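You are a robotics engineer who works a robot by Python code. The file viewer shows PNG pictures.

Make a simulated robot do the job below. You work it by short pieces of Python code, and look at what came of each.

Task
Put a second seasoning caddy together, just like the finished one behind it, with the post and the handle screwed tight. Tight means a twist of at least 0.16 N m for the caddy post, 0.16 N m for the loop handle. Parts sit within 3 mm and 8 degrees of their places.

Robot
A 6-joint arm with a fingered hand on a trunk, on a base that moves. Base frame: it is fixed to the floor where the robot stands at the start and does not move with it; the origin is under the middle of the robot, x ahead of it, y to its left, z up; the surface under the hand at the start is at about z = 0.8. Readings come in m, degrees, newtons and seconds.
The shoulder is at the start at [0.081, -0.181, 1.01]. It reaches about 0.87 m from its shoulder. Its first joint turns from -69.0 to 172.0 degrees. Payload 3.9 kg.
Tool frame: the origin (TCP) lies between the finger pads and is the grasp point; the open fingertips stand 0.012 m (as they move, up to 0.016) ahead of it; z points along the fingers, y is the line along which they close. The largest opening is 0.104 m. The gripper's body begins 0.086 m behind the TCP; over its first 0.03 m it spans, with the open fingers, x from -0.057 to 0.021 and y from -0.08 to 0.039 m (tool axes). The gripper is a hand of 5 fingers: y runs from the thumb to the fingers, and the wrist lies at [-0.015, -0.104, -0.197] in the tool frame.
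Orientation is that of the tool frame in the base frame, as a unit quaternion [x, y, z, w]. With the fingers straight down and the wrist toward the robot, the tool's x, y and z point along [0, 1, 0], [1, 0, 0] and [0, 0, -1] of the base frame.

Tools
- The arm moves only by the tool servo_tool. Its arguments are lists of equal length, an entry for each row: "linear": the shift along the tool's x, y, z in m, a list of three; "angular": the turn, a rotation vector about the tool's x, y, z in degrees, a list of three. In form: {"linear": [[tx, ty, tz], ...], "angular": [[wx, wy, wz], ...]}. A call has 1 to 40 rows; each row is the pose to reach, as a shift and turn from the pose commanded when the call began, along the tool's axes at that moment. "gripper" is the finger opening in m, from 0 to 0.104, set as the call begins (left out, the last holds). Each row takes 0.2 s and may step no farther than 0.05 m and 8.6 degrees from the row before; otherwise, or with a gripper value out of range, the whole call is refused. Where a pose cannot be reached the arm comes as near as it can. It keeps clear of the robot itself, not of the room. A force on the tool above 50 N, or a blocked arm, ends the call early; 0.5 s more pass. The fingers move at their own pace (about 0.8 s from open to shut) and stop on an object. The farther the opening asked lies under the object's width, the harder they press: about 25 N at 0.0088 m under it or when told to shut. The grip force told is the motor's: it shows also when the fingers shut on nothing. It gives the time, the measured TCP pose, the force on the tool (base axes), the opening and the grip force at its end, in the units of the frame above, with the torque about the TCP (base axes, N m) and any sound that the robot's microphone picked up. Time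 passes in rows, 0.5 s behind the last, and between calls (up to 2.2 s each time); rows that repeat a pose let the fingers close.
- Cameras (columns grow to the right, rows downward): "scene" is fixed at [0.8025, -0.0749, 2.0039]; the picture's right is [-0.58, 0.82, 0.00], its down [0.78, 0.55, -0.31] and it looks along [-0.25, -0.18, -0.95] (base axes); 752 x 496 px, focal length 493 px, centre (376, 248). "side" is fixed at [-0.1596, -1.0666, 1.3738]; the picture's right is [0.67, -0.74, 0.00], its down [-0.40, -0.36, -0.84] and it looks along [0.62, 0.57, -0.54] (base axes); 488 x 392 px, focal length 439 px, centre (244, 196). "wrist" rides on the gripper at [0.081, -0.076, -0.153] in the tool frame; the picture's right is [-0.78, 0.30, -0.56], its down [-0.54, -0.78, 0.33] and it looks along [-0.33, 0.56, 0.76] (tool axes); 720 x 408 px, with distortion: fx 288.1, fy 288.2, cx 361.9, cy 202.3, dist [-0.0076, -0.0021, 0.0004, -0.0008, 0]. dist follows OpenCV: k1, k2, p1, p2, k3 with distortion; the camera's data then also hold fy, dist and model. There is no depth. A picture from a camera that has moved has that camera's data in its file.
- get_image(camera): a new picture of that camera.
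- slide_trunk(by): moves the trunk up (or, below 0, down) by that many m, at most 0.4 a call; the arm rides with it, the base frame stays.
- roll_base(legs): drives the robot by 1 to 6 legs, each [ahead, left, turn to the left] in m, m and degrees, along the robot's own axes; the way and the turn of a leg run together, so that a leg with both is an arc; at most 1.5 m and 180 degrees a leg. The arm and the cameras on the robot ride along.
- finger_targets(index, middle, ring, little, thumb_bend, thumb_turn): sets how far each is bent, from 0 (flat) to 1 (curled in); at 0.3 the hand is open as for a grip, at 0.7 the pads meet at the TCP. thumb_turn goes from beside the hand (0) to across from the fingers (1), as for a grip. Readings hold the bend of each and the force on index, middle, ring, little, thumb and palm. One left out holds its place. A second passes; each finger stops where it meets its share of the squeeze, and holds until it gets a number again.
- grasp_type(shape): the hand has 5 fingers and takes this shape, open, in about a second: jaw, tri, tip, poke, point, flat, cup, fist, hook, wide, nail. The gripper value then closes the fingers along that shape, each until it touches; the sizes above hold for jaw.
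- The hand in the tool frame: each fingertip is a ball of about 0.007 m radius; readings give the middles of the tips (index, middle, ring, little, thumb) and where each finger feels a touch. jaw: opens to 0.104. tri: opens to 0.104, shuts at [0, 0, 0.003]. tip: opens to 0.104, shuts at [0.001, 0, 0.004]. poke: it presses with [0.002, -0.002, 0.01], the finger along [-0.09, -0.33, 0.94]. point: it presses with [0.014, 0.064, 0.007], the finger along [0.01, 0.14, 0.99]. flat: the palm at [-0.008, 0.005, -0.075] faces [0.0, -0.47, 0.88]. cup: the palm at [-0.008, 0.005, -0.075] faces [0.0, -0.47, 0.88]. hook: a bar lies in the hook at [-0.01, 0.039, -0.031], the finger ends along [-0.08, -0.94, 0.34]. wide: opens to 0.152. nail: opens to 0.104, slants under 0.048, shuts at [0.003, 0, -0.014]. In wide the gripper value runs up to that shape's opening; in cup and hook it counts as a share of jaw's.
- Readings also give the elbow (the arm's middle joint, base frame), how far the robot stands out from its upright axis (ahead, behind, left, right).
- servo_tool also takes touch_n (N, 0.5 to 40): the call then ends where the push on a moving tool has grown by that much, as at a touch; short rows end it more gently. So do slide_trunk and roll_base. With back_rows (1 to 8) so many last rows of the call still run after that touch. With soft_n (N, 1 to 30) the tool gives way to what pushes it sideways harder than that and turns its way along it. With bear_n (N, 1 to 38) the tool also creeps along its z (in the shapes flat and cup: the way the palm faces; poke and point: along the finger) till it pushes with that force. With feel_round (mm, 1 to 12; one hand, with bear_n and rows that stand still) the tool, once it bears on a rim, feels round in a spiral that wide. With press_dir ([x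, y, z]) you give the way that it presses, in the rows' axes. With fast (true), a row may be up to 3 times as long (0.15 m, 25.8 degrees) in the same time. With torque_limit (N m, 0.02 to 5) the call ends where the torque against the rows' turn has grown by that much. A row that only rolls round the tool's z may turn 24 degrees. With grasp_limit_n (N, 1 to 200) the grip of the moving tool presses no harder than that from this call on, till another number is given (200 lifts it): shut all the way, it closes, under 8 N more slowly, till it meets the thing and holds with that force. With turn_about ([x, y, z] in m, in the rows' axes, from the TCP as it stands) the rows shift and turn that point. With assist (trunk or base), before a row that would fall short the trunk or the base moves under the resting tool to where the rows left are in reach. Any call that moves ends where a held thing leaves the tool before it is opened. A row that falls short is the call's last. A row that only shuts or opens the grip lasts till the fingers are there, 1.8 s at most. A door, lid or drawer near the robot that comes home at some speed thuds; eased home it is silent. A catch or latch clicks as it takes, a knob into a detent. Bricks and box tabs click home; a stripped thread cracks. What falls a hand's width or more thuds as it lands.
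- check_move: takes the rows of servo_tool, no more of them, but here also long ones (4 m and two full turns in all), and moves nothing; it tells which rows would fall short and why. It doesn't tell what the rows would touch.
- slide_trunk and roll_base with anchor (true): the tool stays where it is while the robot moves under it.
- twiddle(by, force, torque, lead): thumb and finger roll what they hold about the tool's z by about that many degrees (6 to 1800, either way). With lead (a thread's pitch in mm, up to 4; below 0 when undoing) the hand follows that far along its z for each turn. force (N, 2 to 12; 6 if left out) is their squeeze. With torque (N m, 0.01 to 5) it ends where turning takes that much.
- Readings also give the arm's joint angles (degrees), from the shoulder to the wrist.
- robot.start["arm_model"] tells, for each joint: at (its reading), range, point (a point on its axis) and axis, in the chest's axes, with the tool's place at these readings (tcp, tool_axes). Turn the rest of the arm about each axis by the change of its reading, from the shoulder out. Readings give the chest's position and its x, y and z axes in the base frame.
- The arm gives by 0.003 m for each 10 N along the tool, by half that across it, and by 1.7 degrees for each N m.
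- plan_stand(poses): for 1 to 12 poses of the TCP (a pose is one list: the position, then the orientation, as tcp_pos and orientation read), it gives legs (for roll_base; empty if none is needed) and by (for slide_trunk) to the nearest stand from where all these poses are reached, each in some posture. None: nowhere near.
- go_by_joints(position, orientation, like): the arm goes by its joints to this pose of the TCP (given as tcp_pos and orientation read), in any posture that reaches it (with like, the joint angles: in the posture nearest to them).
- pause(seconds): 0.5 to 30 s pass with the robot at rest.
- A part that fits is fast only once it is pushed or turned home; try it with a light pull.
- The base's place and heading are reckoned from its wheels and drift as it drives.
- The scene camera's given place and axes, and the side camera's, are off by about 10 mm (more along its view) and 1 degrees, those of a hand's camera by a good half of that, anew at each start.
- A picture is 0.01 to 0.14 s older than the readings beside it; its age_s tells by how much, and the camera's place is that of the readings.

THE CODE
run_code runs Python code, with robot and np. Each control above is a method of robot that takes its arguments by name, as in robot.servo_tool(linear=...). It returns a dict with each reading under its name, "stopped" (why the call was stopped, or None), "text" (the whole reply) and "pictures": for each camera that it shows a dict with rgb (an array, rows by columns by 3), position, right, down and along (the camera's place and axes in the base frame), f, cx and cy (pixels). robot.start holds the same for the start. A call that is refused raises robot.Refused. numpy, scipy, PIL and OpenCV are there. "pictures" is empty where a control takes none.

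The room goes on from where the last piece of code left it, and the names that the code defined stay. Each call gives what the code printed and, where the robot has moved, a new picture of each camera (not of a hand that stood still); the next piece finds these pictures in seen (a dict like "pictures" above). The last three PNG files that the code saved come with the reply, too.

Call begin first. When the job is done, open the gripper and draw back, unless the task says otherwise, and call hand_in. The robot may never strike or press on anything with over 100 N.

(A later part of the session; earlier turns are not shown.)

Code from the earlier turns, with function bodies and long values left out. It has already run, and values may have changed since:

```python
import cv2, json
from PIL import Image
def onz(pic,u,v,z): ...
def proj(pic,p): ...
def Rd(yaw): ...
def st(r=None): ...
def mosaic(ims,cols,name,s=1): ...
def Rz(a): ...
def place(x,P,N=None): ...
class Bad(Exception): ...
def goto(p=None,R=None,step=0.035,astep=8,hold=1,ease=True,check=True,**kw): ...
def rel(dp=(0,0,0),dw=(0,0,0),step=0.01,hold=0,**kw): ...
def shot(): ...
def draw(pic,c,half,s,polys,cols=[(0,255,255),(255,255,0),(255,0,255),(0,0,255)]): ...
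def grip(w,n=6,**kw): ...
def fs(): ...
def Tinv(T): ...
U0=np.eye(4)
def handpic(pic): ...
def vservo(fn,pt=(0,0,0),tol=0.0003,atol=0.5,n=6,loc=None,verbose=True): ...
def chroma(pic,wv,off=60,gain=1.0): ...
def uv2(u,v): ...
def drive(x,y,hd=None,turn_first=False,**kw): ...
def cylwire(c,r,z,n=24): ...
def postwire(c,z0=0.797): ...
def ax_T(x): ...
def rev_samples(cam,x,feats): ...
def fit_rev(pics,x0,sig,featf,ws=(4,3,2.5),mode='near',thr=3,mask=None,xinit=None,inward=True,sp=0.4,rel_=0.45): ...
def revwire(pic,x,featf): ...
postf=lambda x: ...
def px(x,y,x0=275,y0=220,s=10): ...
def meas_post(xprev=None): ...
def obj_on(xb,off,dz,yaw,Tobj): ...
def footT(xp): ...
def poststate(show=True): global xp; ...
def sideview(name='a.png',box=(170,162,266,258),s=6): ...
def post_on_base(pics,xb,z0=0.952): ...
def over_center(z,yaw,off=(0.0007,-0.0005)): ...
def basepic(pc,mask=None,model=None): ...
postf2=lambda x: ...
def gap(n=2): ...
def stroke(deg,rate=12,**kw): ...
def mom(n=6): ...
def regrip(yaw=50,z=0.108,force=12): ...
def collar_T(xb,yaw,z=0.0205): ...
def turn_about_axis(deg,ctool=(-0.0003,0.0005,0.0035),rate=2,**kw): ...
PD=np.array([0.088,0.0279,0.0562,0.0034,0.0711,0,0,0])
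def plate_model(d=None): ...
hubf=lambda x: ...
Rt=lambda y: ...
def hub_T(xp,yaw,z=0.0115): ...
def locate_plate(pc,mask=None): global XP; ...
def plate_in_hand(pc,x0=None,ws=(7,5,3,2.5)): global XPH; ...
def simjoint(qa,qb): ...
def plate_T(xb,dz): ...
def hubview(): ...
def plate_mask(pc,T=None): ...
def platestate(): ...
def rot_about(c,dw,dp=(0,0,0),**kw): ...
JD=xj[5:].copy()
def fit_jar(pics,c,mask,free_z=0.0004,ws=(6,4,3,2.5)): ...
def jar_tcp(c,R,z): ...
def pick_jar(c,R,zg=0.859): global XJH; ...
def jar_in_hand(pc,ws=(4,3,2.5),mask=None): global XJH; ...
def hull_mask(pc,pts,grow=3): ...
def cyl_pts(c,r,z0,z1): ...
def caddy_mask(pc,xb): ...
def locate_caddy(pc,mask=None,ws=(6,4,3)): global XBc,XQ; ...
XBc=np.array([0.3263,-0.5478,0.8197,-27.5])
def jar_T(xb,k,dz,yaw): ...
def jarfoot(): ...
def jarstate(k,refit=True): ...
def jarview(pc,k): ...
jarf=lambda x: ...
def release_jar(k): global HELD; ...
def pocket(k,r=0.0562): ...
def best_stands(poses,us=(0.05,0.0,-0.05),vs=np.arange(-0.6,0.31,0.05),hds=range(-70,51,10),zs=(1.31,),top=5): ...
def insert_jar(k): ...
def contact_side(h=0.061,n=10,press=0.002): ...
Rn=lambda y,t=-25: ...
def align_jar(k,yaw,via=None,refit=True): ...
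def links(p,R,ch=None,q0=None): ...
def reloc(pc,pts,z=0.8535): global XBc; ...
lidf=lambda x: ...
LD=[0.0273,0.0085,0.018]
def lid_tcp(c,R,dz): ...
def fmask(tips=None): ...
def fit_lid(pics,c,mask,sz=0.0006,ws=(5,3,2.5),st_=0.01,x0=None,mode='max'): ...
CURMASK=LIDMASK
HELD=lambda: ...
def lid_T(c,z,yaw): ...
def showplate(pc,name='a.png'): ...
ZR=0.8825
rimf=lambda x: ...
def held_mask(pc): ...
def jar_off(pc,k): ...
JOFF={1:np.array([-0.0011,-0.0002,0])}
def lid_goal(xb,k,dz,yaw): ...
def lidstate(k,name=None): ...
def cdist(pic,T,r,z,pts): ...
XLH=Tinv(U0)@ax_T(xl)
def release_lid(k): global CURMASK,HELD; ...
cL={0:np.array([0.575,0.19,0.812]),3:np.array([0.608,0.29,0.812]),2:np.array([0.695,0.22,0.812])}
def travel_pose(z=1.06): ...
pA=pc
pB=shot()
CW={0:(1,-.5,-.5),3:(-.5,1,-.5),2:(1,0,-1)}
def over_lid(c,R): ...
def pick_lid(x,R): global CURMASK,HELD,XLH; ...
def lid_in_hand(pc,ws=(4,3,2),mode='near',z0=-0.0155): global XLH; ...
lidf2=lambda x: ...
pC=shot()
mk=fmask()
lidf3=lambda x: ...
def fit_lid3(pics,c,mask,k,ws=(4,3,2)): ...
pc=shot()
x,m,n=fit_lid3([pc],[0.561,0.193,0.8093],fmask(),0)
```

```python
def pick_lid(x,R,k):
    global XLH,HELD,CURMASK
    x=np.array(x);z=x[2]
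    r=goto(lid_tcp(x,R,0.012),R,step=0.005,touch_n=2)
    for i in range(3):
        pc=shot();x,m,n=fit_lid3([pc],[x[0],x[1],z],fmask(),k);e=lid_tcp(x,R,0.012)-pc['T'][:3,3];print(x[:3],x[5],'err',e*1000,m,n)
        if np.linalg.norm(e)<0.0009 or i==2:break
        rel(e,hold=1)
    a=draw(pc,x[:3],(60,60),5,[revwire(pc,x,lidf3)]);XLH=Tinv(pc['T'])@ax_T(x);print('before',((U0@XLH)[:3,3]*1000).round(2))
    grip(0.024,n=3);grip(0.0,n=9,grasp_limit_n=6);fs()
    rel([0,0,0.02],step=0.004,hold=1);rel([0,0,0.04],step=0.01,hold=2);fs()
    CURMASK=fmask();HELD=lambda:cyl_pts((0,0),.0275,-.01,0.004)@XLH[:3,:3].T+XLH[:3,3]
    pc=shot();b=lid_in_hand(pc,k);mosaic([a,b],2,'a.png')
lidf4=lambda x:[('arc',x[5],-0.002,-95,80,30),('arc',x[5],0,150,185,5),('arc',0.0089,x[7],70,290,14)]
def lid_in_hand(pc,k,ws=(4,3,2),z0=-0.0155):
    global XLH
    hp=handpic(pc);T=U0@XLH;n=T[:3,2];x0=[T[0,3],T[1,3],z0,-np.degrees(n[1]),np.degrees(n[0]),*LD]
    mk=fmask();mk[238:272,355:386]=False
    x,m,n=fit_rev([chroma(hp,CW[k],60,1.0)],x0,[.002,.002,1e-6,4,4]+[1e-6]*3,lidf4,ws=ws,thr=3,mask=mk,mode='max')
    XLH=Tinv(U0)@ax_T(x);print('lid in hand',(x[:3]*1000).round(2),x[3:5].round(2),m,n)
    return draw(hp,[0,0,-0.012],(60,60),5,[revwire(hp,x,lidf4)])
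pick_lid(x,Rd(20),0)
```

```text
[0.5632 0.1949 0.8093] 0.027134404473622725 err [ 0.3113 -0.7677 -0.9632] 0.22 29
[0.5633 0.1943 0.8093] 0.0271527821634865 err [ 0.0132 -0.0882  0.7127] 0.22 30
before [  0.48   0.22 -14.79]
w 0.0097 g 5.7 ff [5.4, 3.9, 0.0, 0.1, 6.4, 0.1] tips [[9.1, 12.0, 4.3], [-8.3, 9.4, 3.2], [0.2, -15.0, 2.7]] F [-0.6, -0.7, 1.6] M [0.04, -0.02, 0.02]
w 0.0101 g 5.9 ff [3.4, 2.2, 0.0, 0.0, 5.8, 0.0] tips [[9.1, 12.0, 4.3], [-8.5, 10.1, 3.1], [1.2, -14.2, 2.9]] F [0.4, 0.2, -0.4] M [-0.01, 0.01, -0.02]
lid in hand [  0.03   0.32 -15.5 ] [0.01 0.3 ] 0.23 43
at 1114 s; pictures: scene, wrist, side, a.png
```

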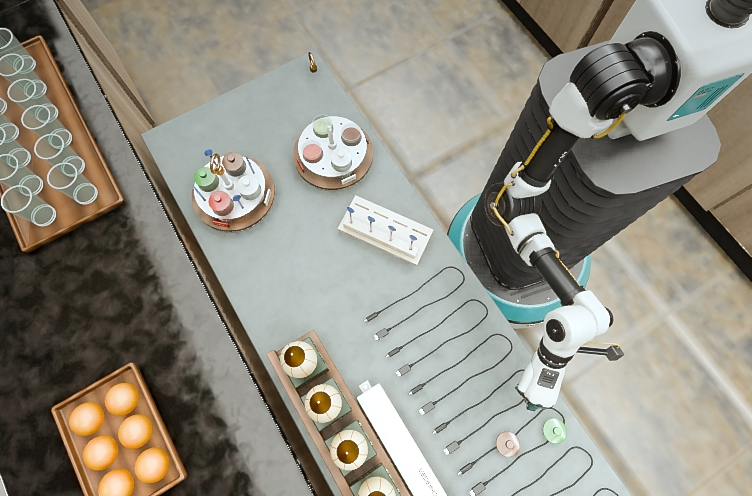

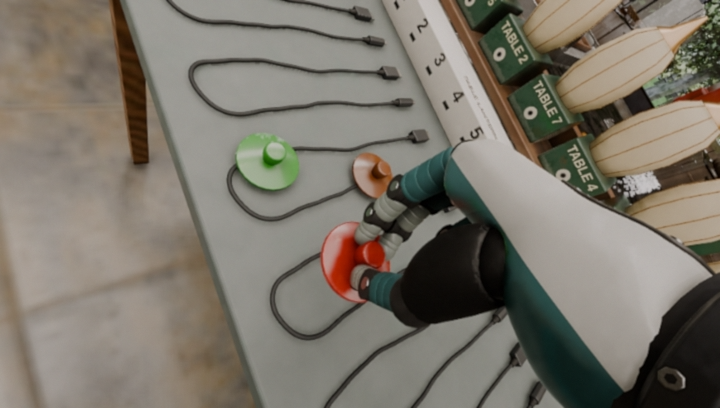

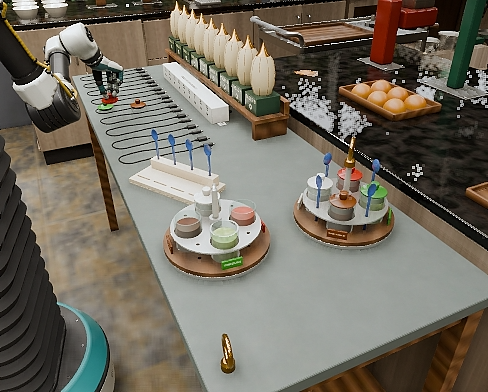

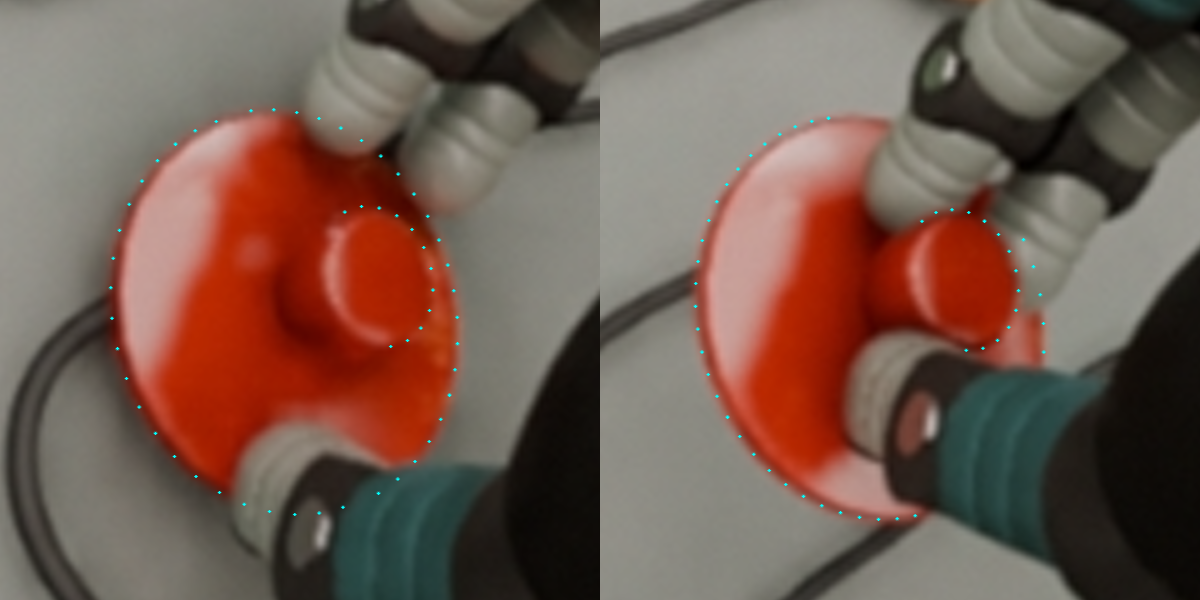

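```python
def coarse(pc,rng=0.04,mask=None):
    global XBc
    g=cv2.GaussianBlur(pc['rgb'].astype(np.float32).min(2),(0,0),1.2);m=(CURMASK if mask is None else mask)|held_mask(pc)
    a=np.linspace(0,2*np.pi,90,endpoint=False);U=np.c_[np.cos(a),np.sin(a),0*a];best=[]
    def samp(P_):
        uv=proj(pc,P_);ok=(uv[:,0]>1)&(uv[:,0]<718)&(uv[:,1]>1)&(uv[:,1]<406);u=np.clip(uv.round().astype(int),0,[719,407]);ok&=~m[u[:,1],u[:,0]]
        return g[u[:,1],u[:,0]],ok
    for dx in np.arange(-rng,rng,0.0015):
        for dy in np.arange(-rng,rng,0.0015):
            c=np.array([XBc[0]+dx,XBc[1]+dy,0.8535]);i,o1=samp(c+U*(PD[0]-0.0015));o,o2=samp(c+U*(PD[0]+0.0015));ok=o1&o2
            best.append((np.clip(i-o,0,60)[ok].sum(),dx,dy))
    s,dx,dy=max(best);XBc=XBc+[dx,dy,0,0];print('coarse',round(dx,4),round(dy,4),s)
    hs=[]
    for da in np.arange(-6,6.01,0.25):
        Pw=place(np.r_[XBc[:2],0.8535,XBc[3]+da],np.array([Rz(45+90*k)@[0.071,0,0] for k in range(4)]));v,ok=samp(Pw);hs.append((v[ok].mean() if ok.any() else 999,da))
    XBc[3]+=min(hs)[1];print('yaw',min(hs))
    return locate_caddy(pc,CURMASK if mask is None else mask,ws=(4,3))
travel_pose();drive(*uv2(-0.04,-0.55),25,turn_first=True);st();fs()
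Td=lid_T(pocket(0),1.0,40);goto(Td[:3,3],Td[:3,:3],step=0.02,astep=6)
pc=shot();print(coarse(pc));showplate(pc)
```

```text
odo [-0.2478, -0.4817, 24.0] uv [-0.0437 -0.5399]
p [ 0.3308 -0.5547  1.0582] yaw 23.8 z [ 0.003  0.001 -1.   ] F [-0.5, -0.2, -1.1] M [-0.01, -0.01, -0.01] w 0.0106 g 4.6 q [26.8, 17.8, 0.0, 116.3, 17.9, -104.2, 8.0]
w 0.0106 g 4.6 ff [2.7, 2.2, 0.0, 0.1, 4.0, 0.0] tips [[9.1, 12.0, 4.3], [-8.5, 10.1, 3.1], [0.0, -14.9, 2.9]] F [-0.5, -0.2, -1.1] M [-0.01, -0.01, -0.01]
coarse 0.002 -0.004 4293.8936
yaw (np.float32(92.19454), np.float64(0.0))
(array([  0.333 ,  -0.5372,   0.82  , -27.6699]), np.float64(0.10109998733377912), 128)
at 1126 s; pictures: scene, wrist, side, a.png
```

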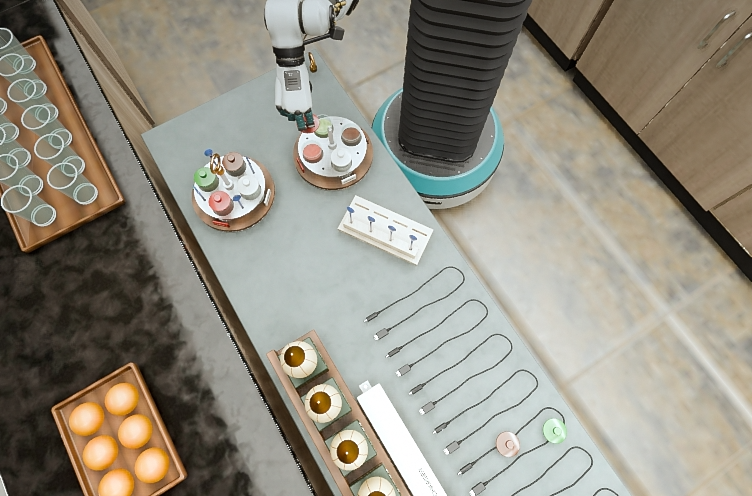

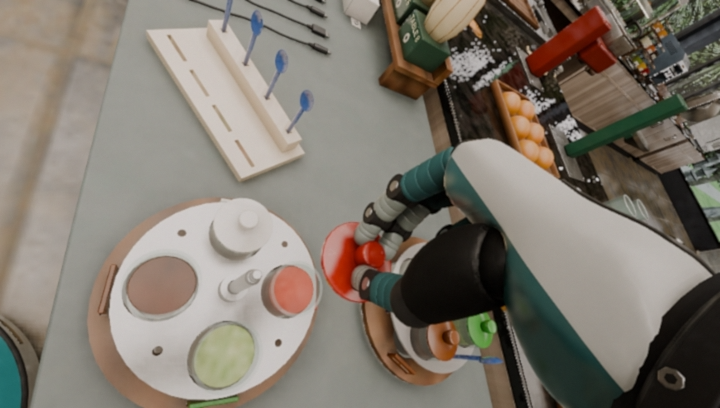

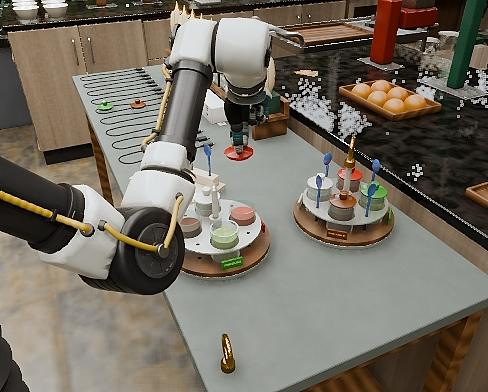

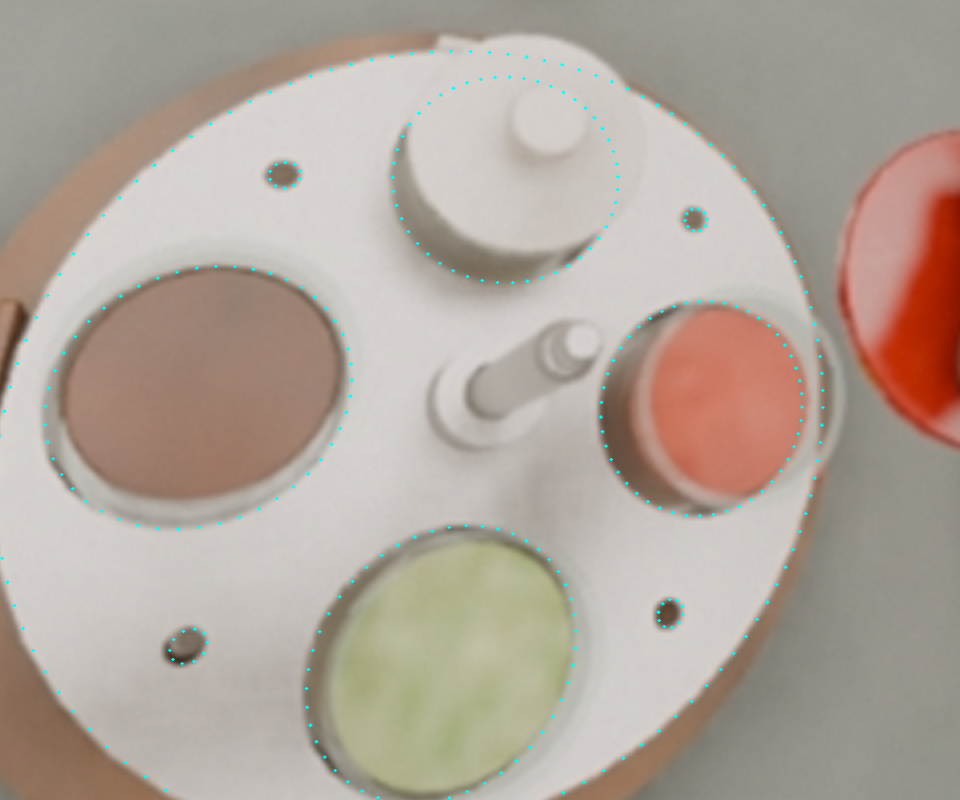

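```python
def jar_off(pc,k):
    xb,m,n=locate_caddy(pc,CURMASK);p=place(xb,(Rz(90*k)@[0.0562,0,0])[None])[0]
    mk=CURMASK|held_mask(pc)|hull_mask(pc,place(xb,cyl_pts((0,0),.006,.05,.127)),3)
    x,m2,n2=fit_rev([pc],[p[0],p[1],ZR+xb[2]-0.8197,0,0,*JD],[.002,.002,1e-7,1e-3,1e-3]+[1e-7]*6,rimf,ws=(3,2),thr=1.2,mask=mk,rel_=0.3)
    o=Rz(xb[3]).T@(x[:3]-p);print(k,'caddy',xb,round(m,2),n,'jar off',(o[:2]*1000).round(2),m2,n2)
    return o*[1,1,0],draw(pc,x[:3],(50,50),5,[revwire(pc,x,rimf)])
CURMASK=fmask();ims=[]
for k in (0,2,3):
    JOFF[k],a=jar_off(pc,k);ims.append(a)
b=lid_in_hand(pc,0);ims.append(b[50:550,50:550]);mosaic(ims,2,'b.png')
def align_lid(k,yaw):
    Td=lid_goal(XBc,k,0.025,yaw);r=goto(Td[:3,3],Td[:3,:3],step=0.01,touch_n=2)
    if r['stopped']:raise Bad('touch')
    e,a=lidstate(k)
    pc,xb,e=vservo(lambda xb:lid_goal(xb,k,0.0095,yaw),XLH[:3,3],tol=0.0004,atol=0.8,n=5,loc=locate_caddy)
    e,b=lidstate(k);mosaic([a,b],2,'a.png');fs();return e
def seat_lid(k):
    r=rel([0,0,-0.013],step=0.001,touch_n=2);e,b=lidstate(k,'a.png');fs();return e
align_lid(0,40)
```

```text
0 caddy [  0.333   -0.5372   0.82   -27.6724] 0.1 128 jar off [ 0.01 -0.55] 0.23 75
2 caddy [  0.333   -0.5372   0.82   -27.6716] 0.1 128 jar off [0.03 0.75] 0.4 80
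3 caddy [  0.333   -0.5372   0.82   -27.6717] 0.1 128 jar off [-0.44 -0.13] 0.28 82
lid in hand [  0.11  -0.33 -15.5 ] [-1.83 -0.  ] 0.25 43
lid-seat mm [-0.99 -0.97 24.58] tilt [-0.23  0.18] F [-0.8, 0.3, -0.2] fit [  0.3332  -0.5371   0.82   -27.6337] 0.15 97
 err mm [  0.99   0.97 -15.08] deg [0.18 0.23 0.  ] fit 0.15 97
 err mm [ 0.51  0.59 -0.1 ] deg [0.2  0.35 0.05] fit 0.14 96
 err mm [-0.23  0.44 -0.01] deg [0.28 0.31 0.05] fit 0.17 94
 err mm [-0.38 -0.61  0.05] deg [0.25 0.28 0.03] fit 0.15 94
 err mm [-0.3  -0.43  0.02] deg [0.23 0.28 0.03] fit 0.14 94
lid-seat mm [0.3  0.43 9.48] tilt [-0.28  0.23] F [-1.0, -0.4, -0.6] fit [  0.3339  -0.5375   0.82   -27.6134] 0.14 94
w 0.0116 g 5.8 ff [4.2, 2.6, 0.0, 0.0, 5.4, 0.0] tips [[8.3, 11.2, 3.7], [-9.0, 9.1, 2.3], [0.3, -15.1, 3.1]] F [-1.0, -0.4, -0.6] M [0.02, 0.01, 0.04]
at 1134 s; pictures: scene, wrist, side, b.png, a.png
```

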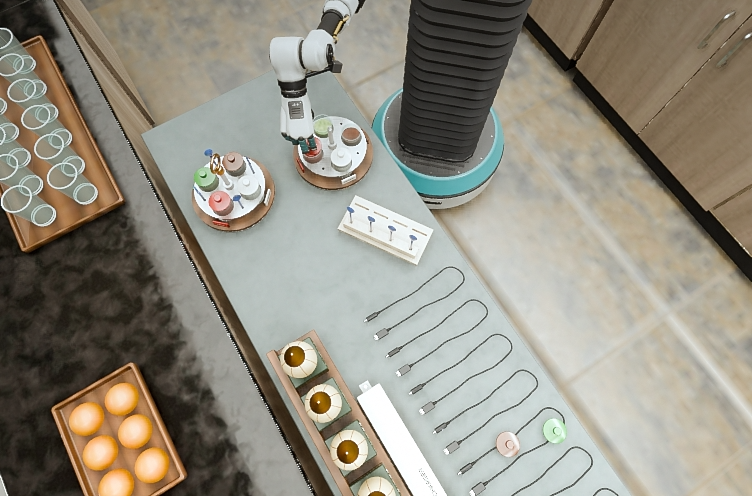

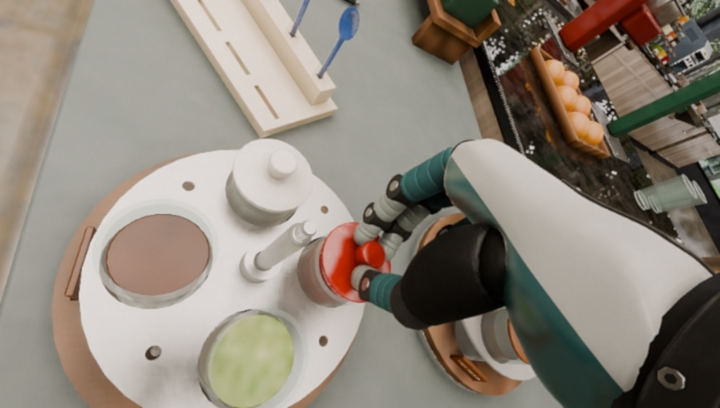

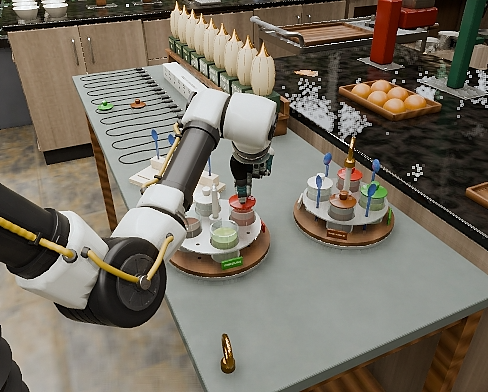

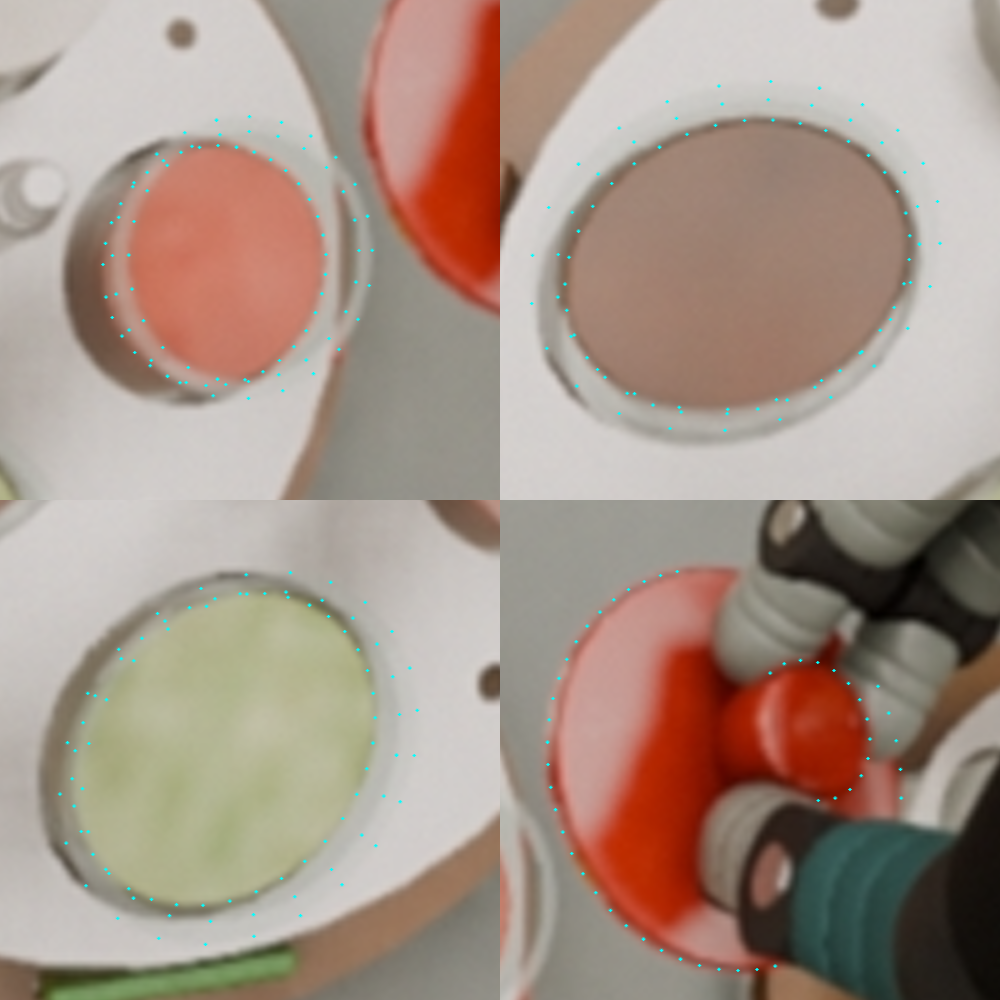

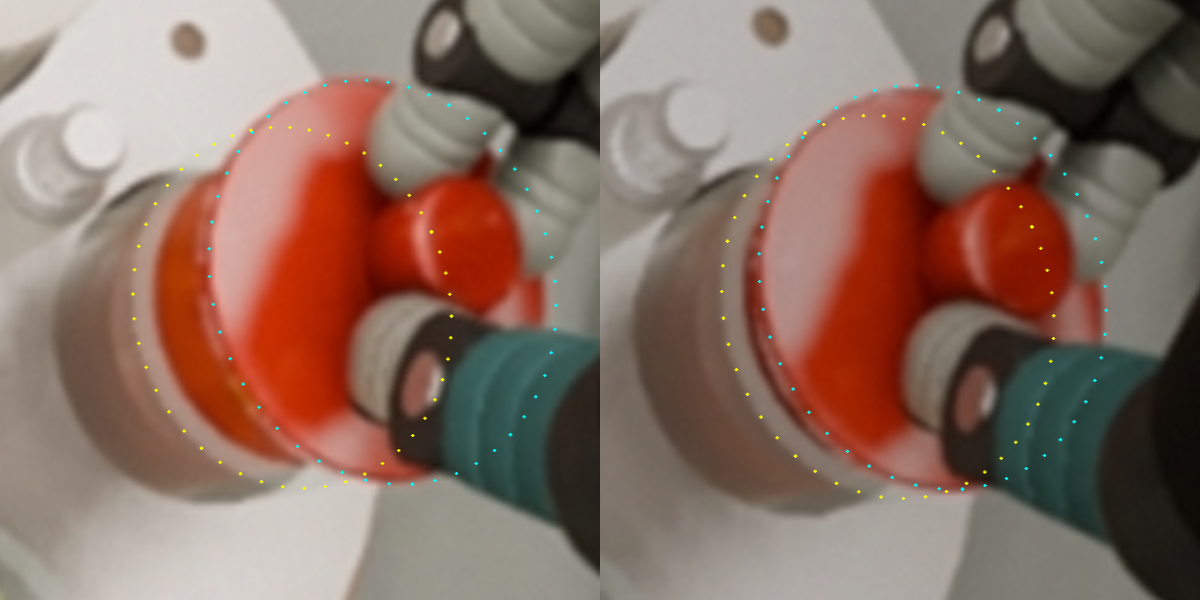

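```python
e=seat_lid(0);sideview('b.png')
```

```text
STOPPED: stopped in row 13: the force on the tool changed by as much as was asked; the commanded pose now lies on the row's line, as far along as the tool got
lid-seat mm [ 0.12 -0.04 -1.32] tilt [-0.27  0.05] F [0.4, 0.3, 0.4] fit [  0.3336  -0.5362   0.82   -27.7969] 0.18 98
w 0.0116 g 6.0 ff [5.7, 2.5, 0.1, 0.0, 5.0, 0.0] tips [[8.3, 11.2, 3.7], [-9.0, 9.1, 2.3], [0.3, -15.1, 3.1]] F [0.4, 0.3, 0.4] M [0.09, 0.0, -0.03]
at 1137 s; pictures: scene, wrist, side, a.png, b.png
```

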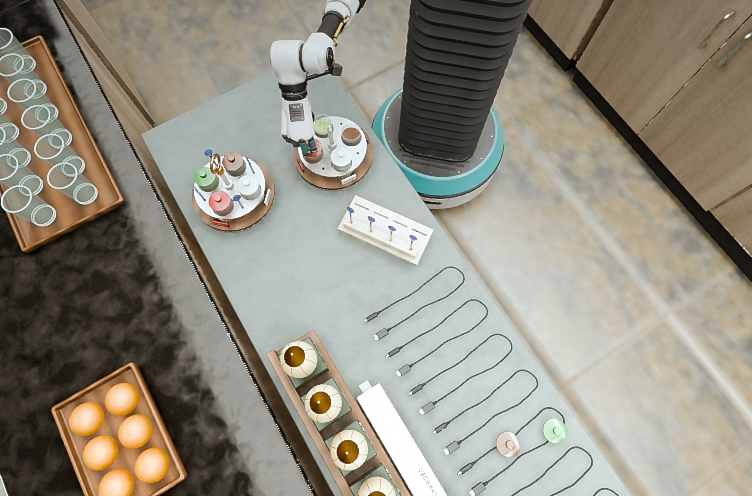

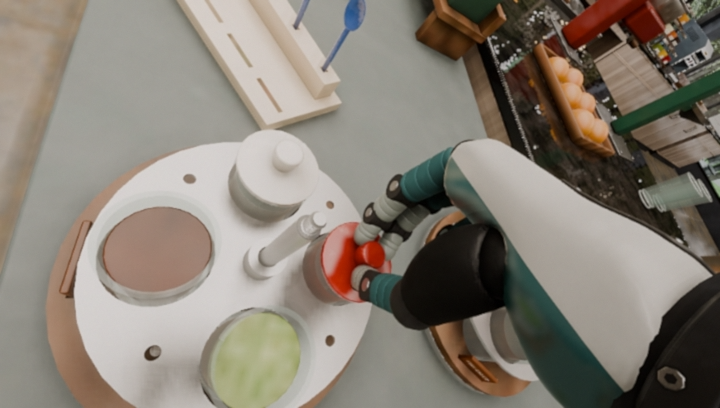

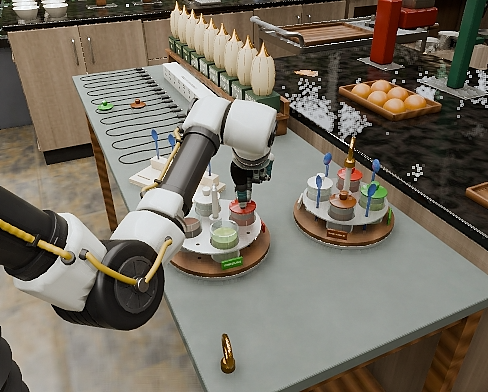

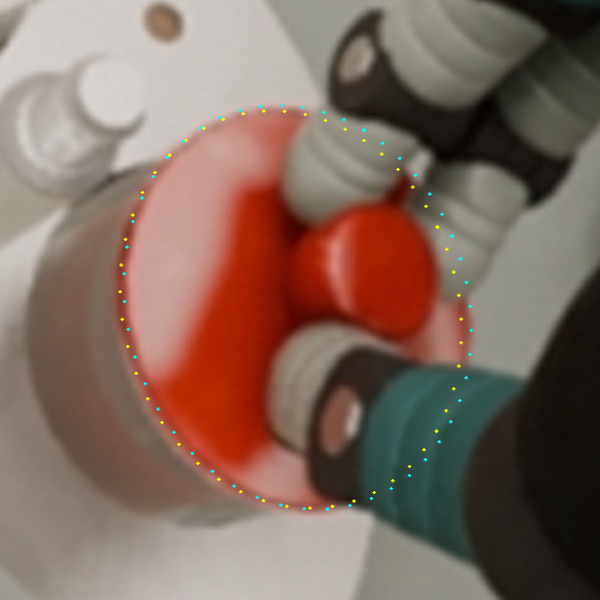

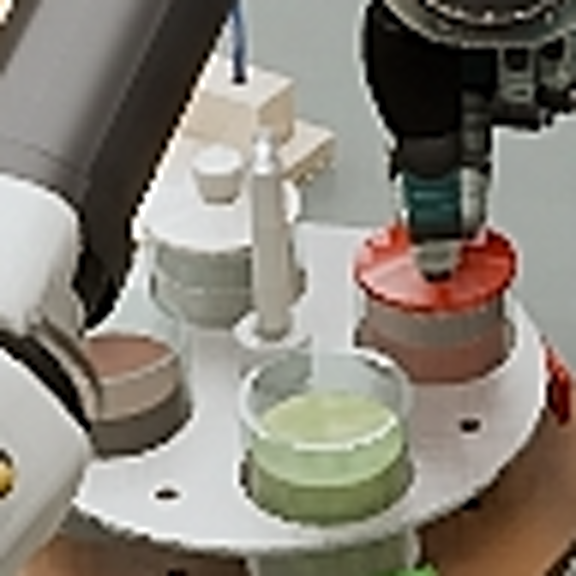

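```python
release_lid(0);Image.open('a.png').save('b.png')
travel_pose();drive(*uv2(-0.03,0.10),55);st()
goto([0.61,0.27,0.93],Rd(20),step=0.025);pA=shot()
def blob(pc,k,near,z=0.81,r=45):
    g=chroma(pc,CW[k],0,1.0)['rgb'][...,0].astype(float);u,v=proj(pc,[near[0],near[1],z])[0]
    n,lab,stats,cen=cv2.connectedComponentsWithStats((g>25).astype(np.uint8));cs=[(np.hypot(*(cen[i]-[u,v])),i) for i in range(1,n) if stats[i,4]>500]
    d,i=min(cs);print('blob',d,stats[i]);return onz(pc,*cen[i],z)
c=blob(pA,3,cL[3]);x,m,n=fit_lid3([pA],[c[0],c[1],0.8093],fmask(),3,ws=(6,4,3,2));print(x,m,n)
Image.fromarray(draw(pA,x[:3],(50,50),6,[revwire(pA,x,lidf3)])).save('a.png')
```

```text
w 0.032 g 0.1 ff [0.1, 0.0, 0.0, 0.0, 0.0, 0.0] tips [[8.6, 23.7, 4.2], [-9.3, 22.2, 4.4], [0.7, -24.6, 3.5]] F [0.0, 0.0, -0.4] M [-0.04, -0.01, 0.01]
lid off [ 0.42 -0.5  -2.02] [-1.2  1.1] 0.27 56
lid off [ 1.48 -0.6  -5.38] [-0.4 -0.2] 0.19 63
odo [0.0046, 0.0885, 54.7] uv [-0.0298  0.0835]
p [0.5393 0.3279 1.0603] yaw 55.0 z [-0.006 -0.    -1.   ] F [0.0, -0.4, 1.2] M [0.01, 0.02, -0.02] w 0.032 g 0.1 q [27.1, 17.7, 0.0, 115.9, 18.2, -104.6, 8.0]
blob 14.49829454234561 [ 247  248   59   58 1700]
[0.5968 0.2864 0.8093 0.     0.     0.0275 0.0085 0.018 ] 0.23 44
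at 1152 s; pictures: scene, wrist, side, b.png, a.png
```

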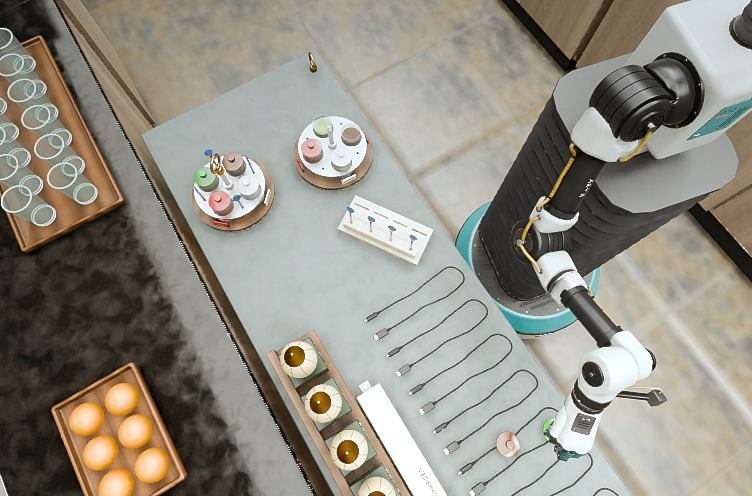

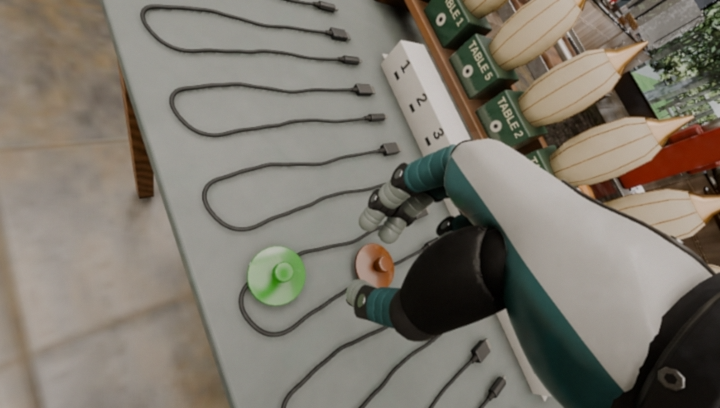

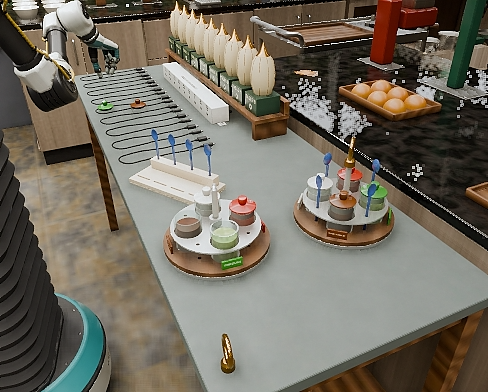

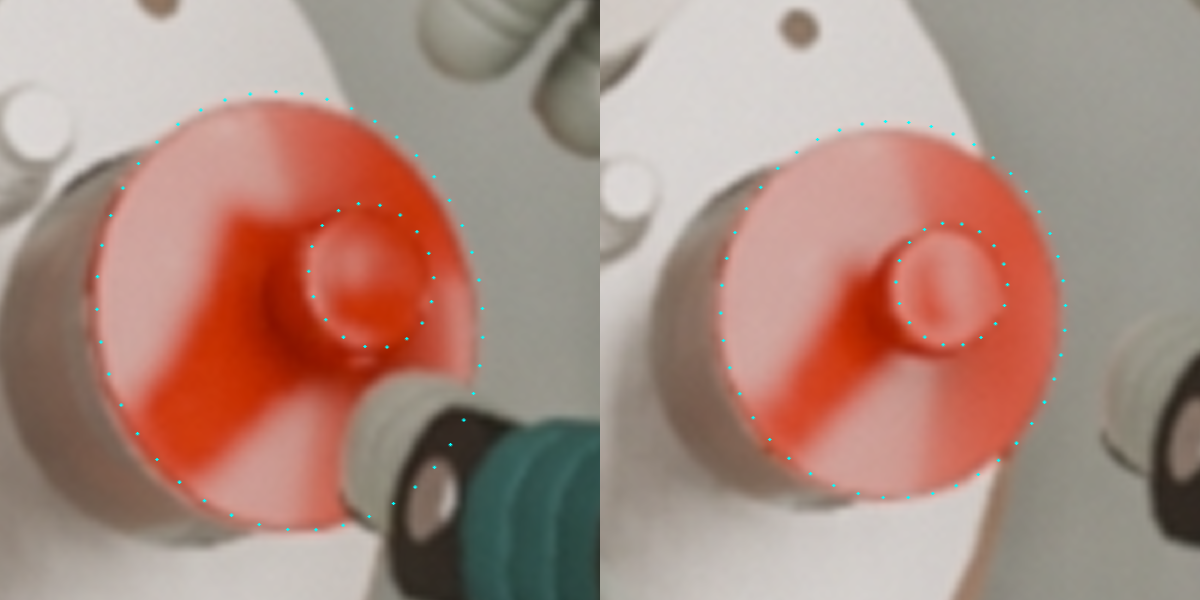

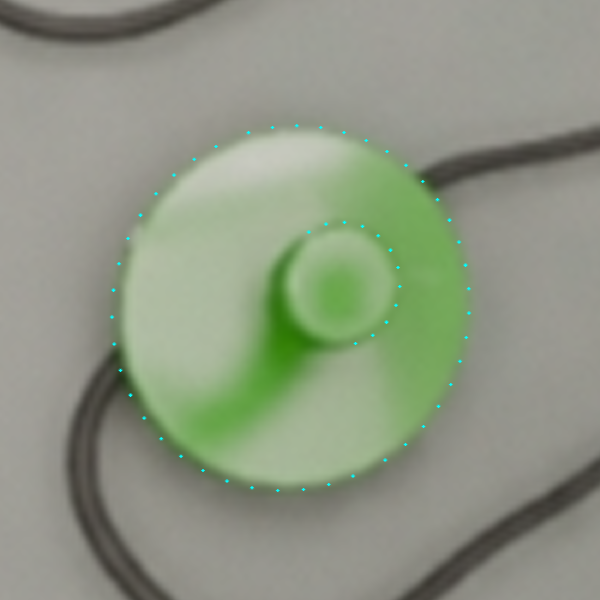

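```python
grip(0.036,n=2)
goto(lid_tcp(x,Rd(20),0.035),Rd(20),step=0.012);pc=shot();x,m,n=fit_lid3([pc],x,fmask(),3);print(x,m,n)
pick_lid(x,Rd(20),3)
```

```text
[0.5975 0.2875 0.8093 0.     0.     0.0272 0.0085 0.018 ] 0.18 38
[0.5977 0.2869 0.8093] 0.02695831348991412 err [0.4096 1.1718 0.7188] 0.19 28
[0.5985 0.2863 0.8093] 0.027241575101251986 err [ 1.2175 -0.1691 -1.3197] 0.16 28
[0.598  0.2878 0.8093] 0.026979056652906393 err [-0.9046  0.19    1.0495] 0.18 30
before [ -0.3    0.76 -14.45]
w 0.0093 g 5.8 ff [4.0, 1.9, 0.0, 0.0, 5.9, 0.0] tips [[8.9, 10.7, 3.9], [-9.1, 10.2, 4.1], [-0.1, -14.4, 2.8]] F [-0.6, -0.9, 1.1] M [0.01, -0.05, -0.01]
w 0.0092 g 6.1 ff [3.6, 2.3, 0.0, 0.1, 5.6, 0.1] tips [[8.9, 10.7, 3.9], [-9.1, 10.2, 4.1], [-0.1, -14.4, 2.8]] F [0.5, -0.7, -0.6] M [0.0, 0.0, 0.02]
lid in hand [ -0.61   0.19 -15.5 ] [ 0.94 -1.29] 0.23 44
at 1165 s; pictures: scene, wrist, side, a.png
```

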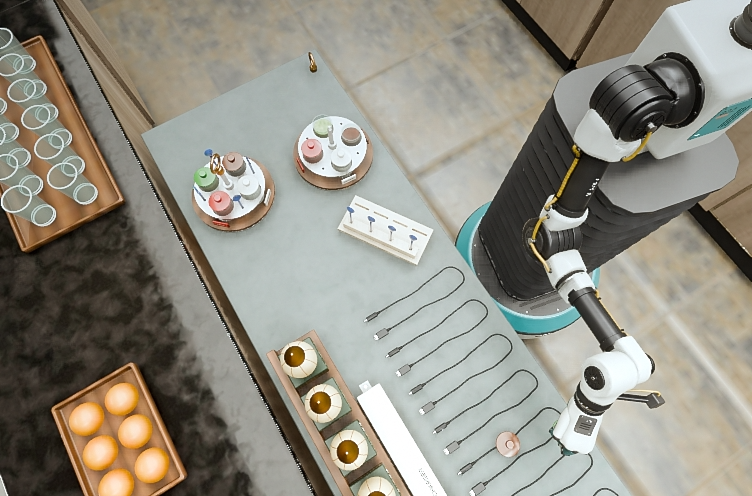

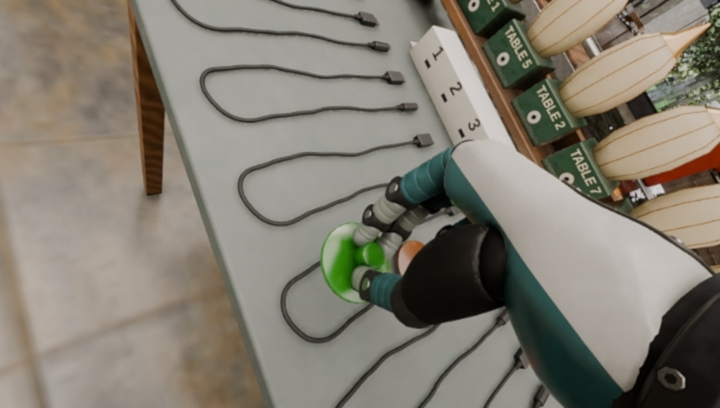

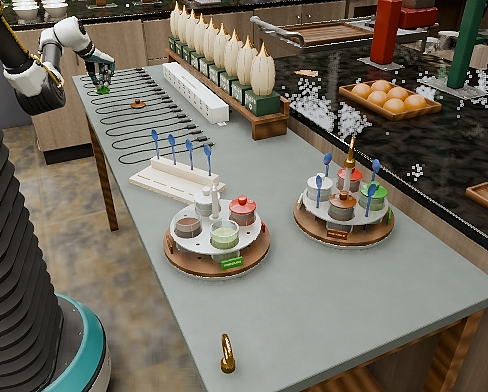

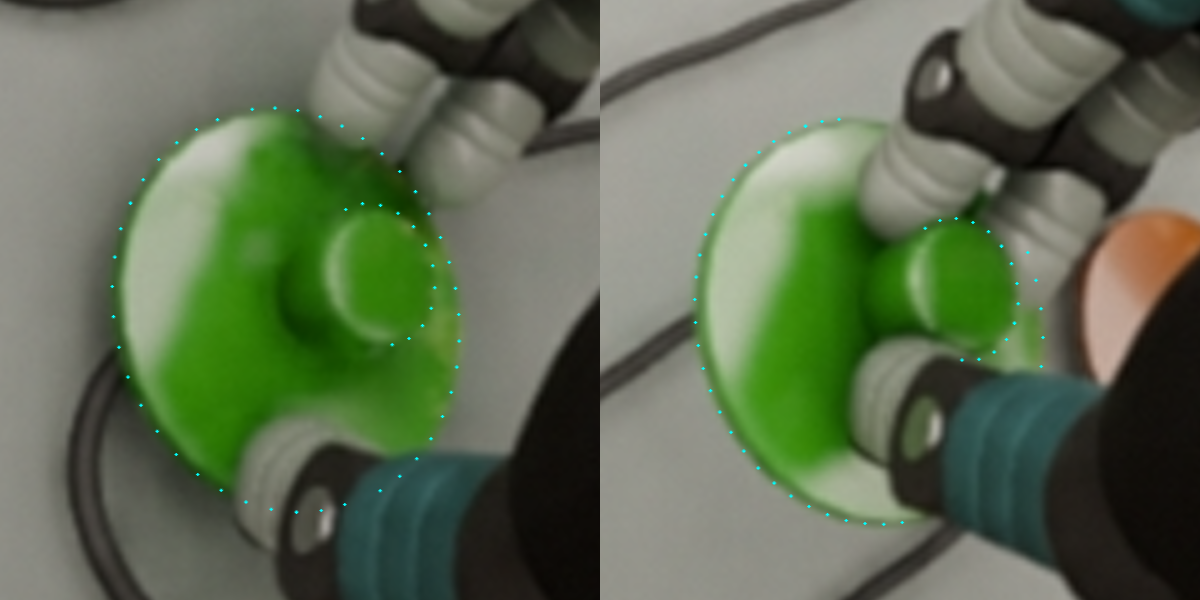

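```python
travel_pose();drive(*uv2(-0.04,-0.05),-20,turn_first=True);st();fs()
Td=lid_T(pocket(3),1.0,-20);goto(Td[:3,3],Td[:3,:3],step=0.02,astep=6)
CURMASK=fmask();pc=shot();print(coarse(pc));showplate(pc,'b.png')
o,a=jar_off(pc,3);print(JOFF[3]*1000);JOFF[3]=(JOFF[3]+o)/2
b=lid_in_hand(pc,3);mosaic([a,b[50:550,50:550]],2,'c.png')
align_lid(3,-20)
```

```text
odo [-0.0536, -0.0273, -19.6] uv [-0.039  -0.0458]
p [ 0.3147 -0.4804  1.0613] yaw -19.8 z [ 0.001 -0.004 -1.   ] F [0.3, -0.4, -0.4] M [0.01, -0.03, 0.02] w 0.0096 g 6.0 q [26.6, 18.0, 0.0, 116.7, 17.8, -104.4, 8.0]
w 0.0096 g 6.0 ff [4.8, 3.3, 0.1, 0.1, 5.4, 0.0] tips [[8.9, 10.7, 3.9], [-9.1, 10.2, 4.1], [-1.0, -14.1, 3.5]] F [0.3, -0.4, -0.4] M [0.01, -0.03, 0.02]
coarse -0.0085 -0.0085 3839.188
yaw (np.float32(102.070724), np.float64(-0.25))
(array([  0.3264,  -0.5466,   0.8204, -27.5471]), np.float64(0.08862810667488955), 109)
3 caddy [  0.3264  -0.5466   0.8204 -27.5479] 0.09 109 jar off [-0.23 -0.04] 0.25 66
[-0.4421 -0.1339  0.    ]
lid in hand [ -1.08  -0.51 -15.5 ] [0.83 3.95] 0.26 44
lid-seat mm [ 1.19 -0.5  25.25] tilt [ 0.01 -0.03] F [-0.8, -0.4, -0.9] fit [  0.3264  -0.5467   0.8207 -27.683 ] 0.13 86
 err mm [ -1.19   0.5  -15.74] deg [-0.03 -0.01  0.01] fit 0.13 86
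 err mm [-0.13  0.13  0.2 ] deg [-0.09 -0.02 -0.01] fit 0.14 91
lid-seat mm [ 0.11 -0.12  9.31] tilt [ 0.02 -0.09] F [0.7, -0.2, -1.2] fit [  0.326   -0.5456   0.82   -27.6273] 0.15 84
w 0.0096 g 6.1 ff [4.7, 3.3, 0.0, 0.0, 5.3, 0.0] tips [[7.3, 11.3, 3.5], [-9.1, 10.2, 4.1], [-1.0, -14.1, 3.5]] F [0.7, -0.2, -1.2] M [0.01, -0.04, 0.0]
at 1182 s; pictures: scene, wrist, side, b.png, c.png, a.png
```

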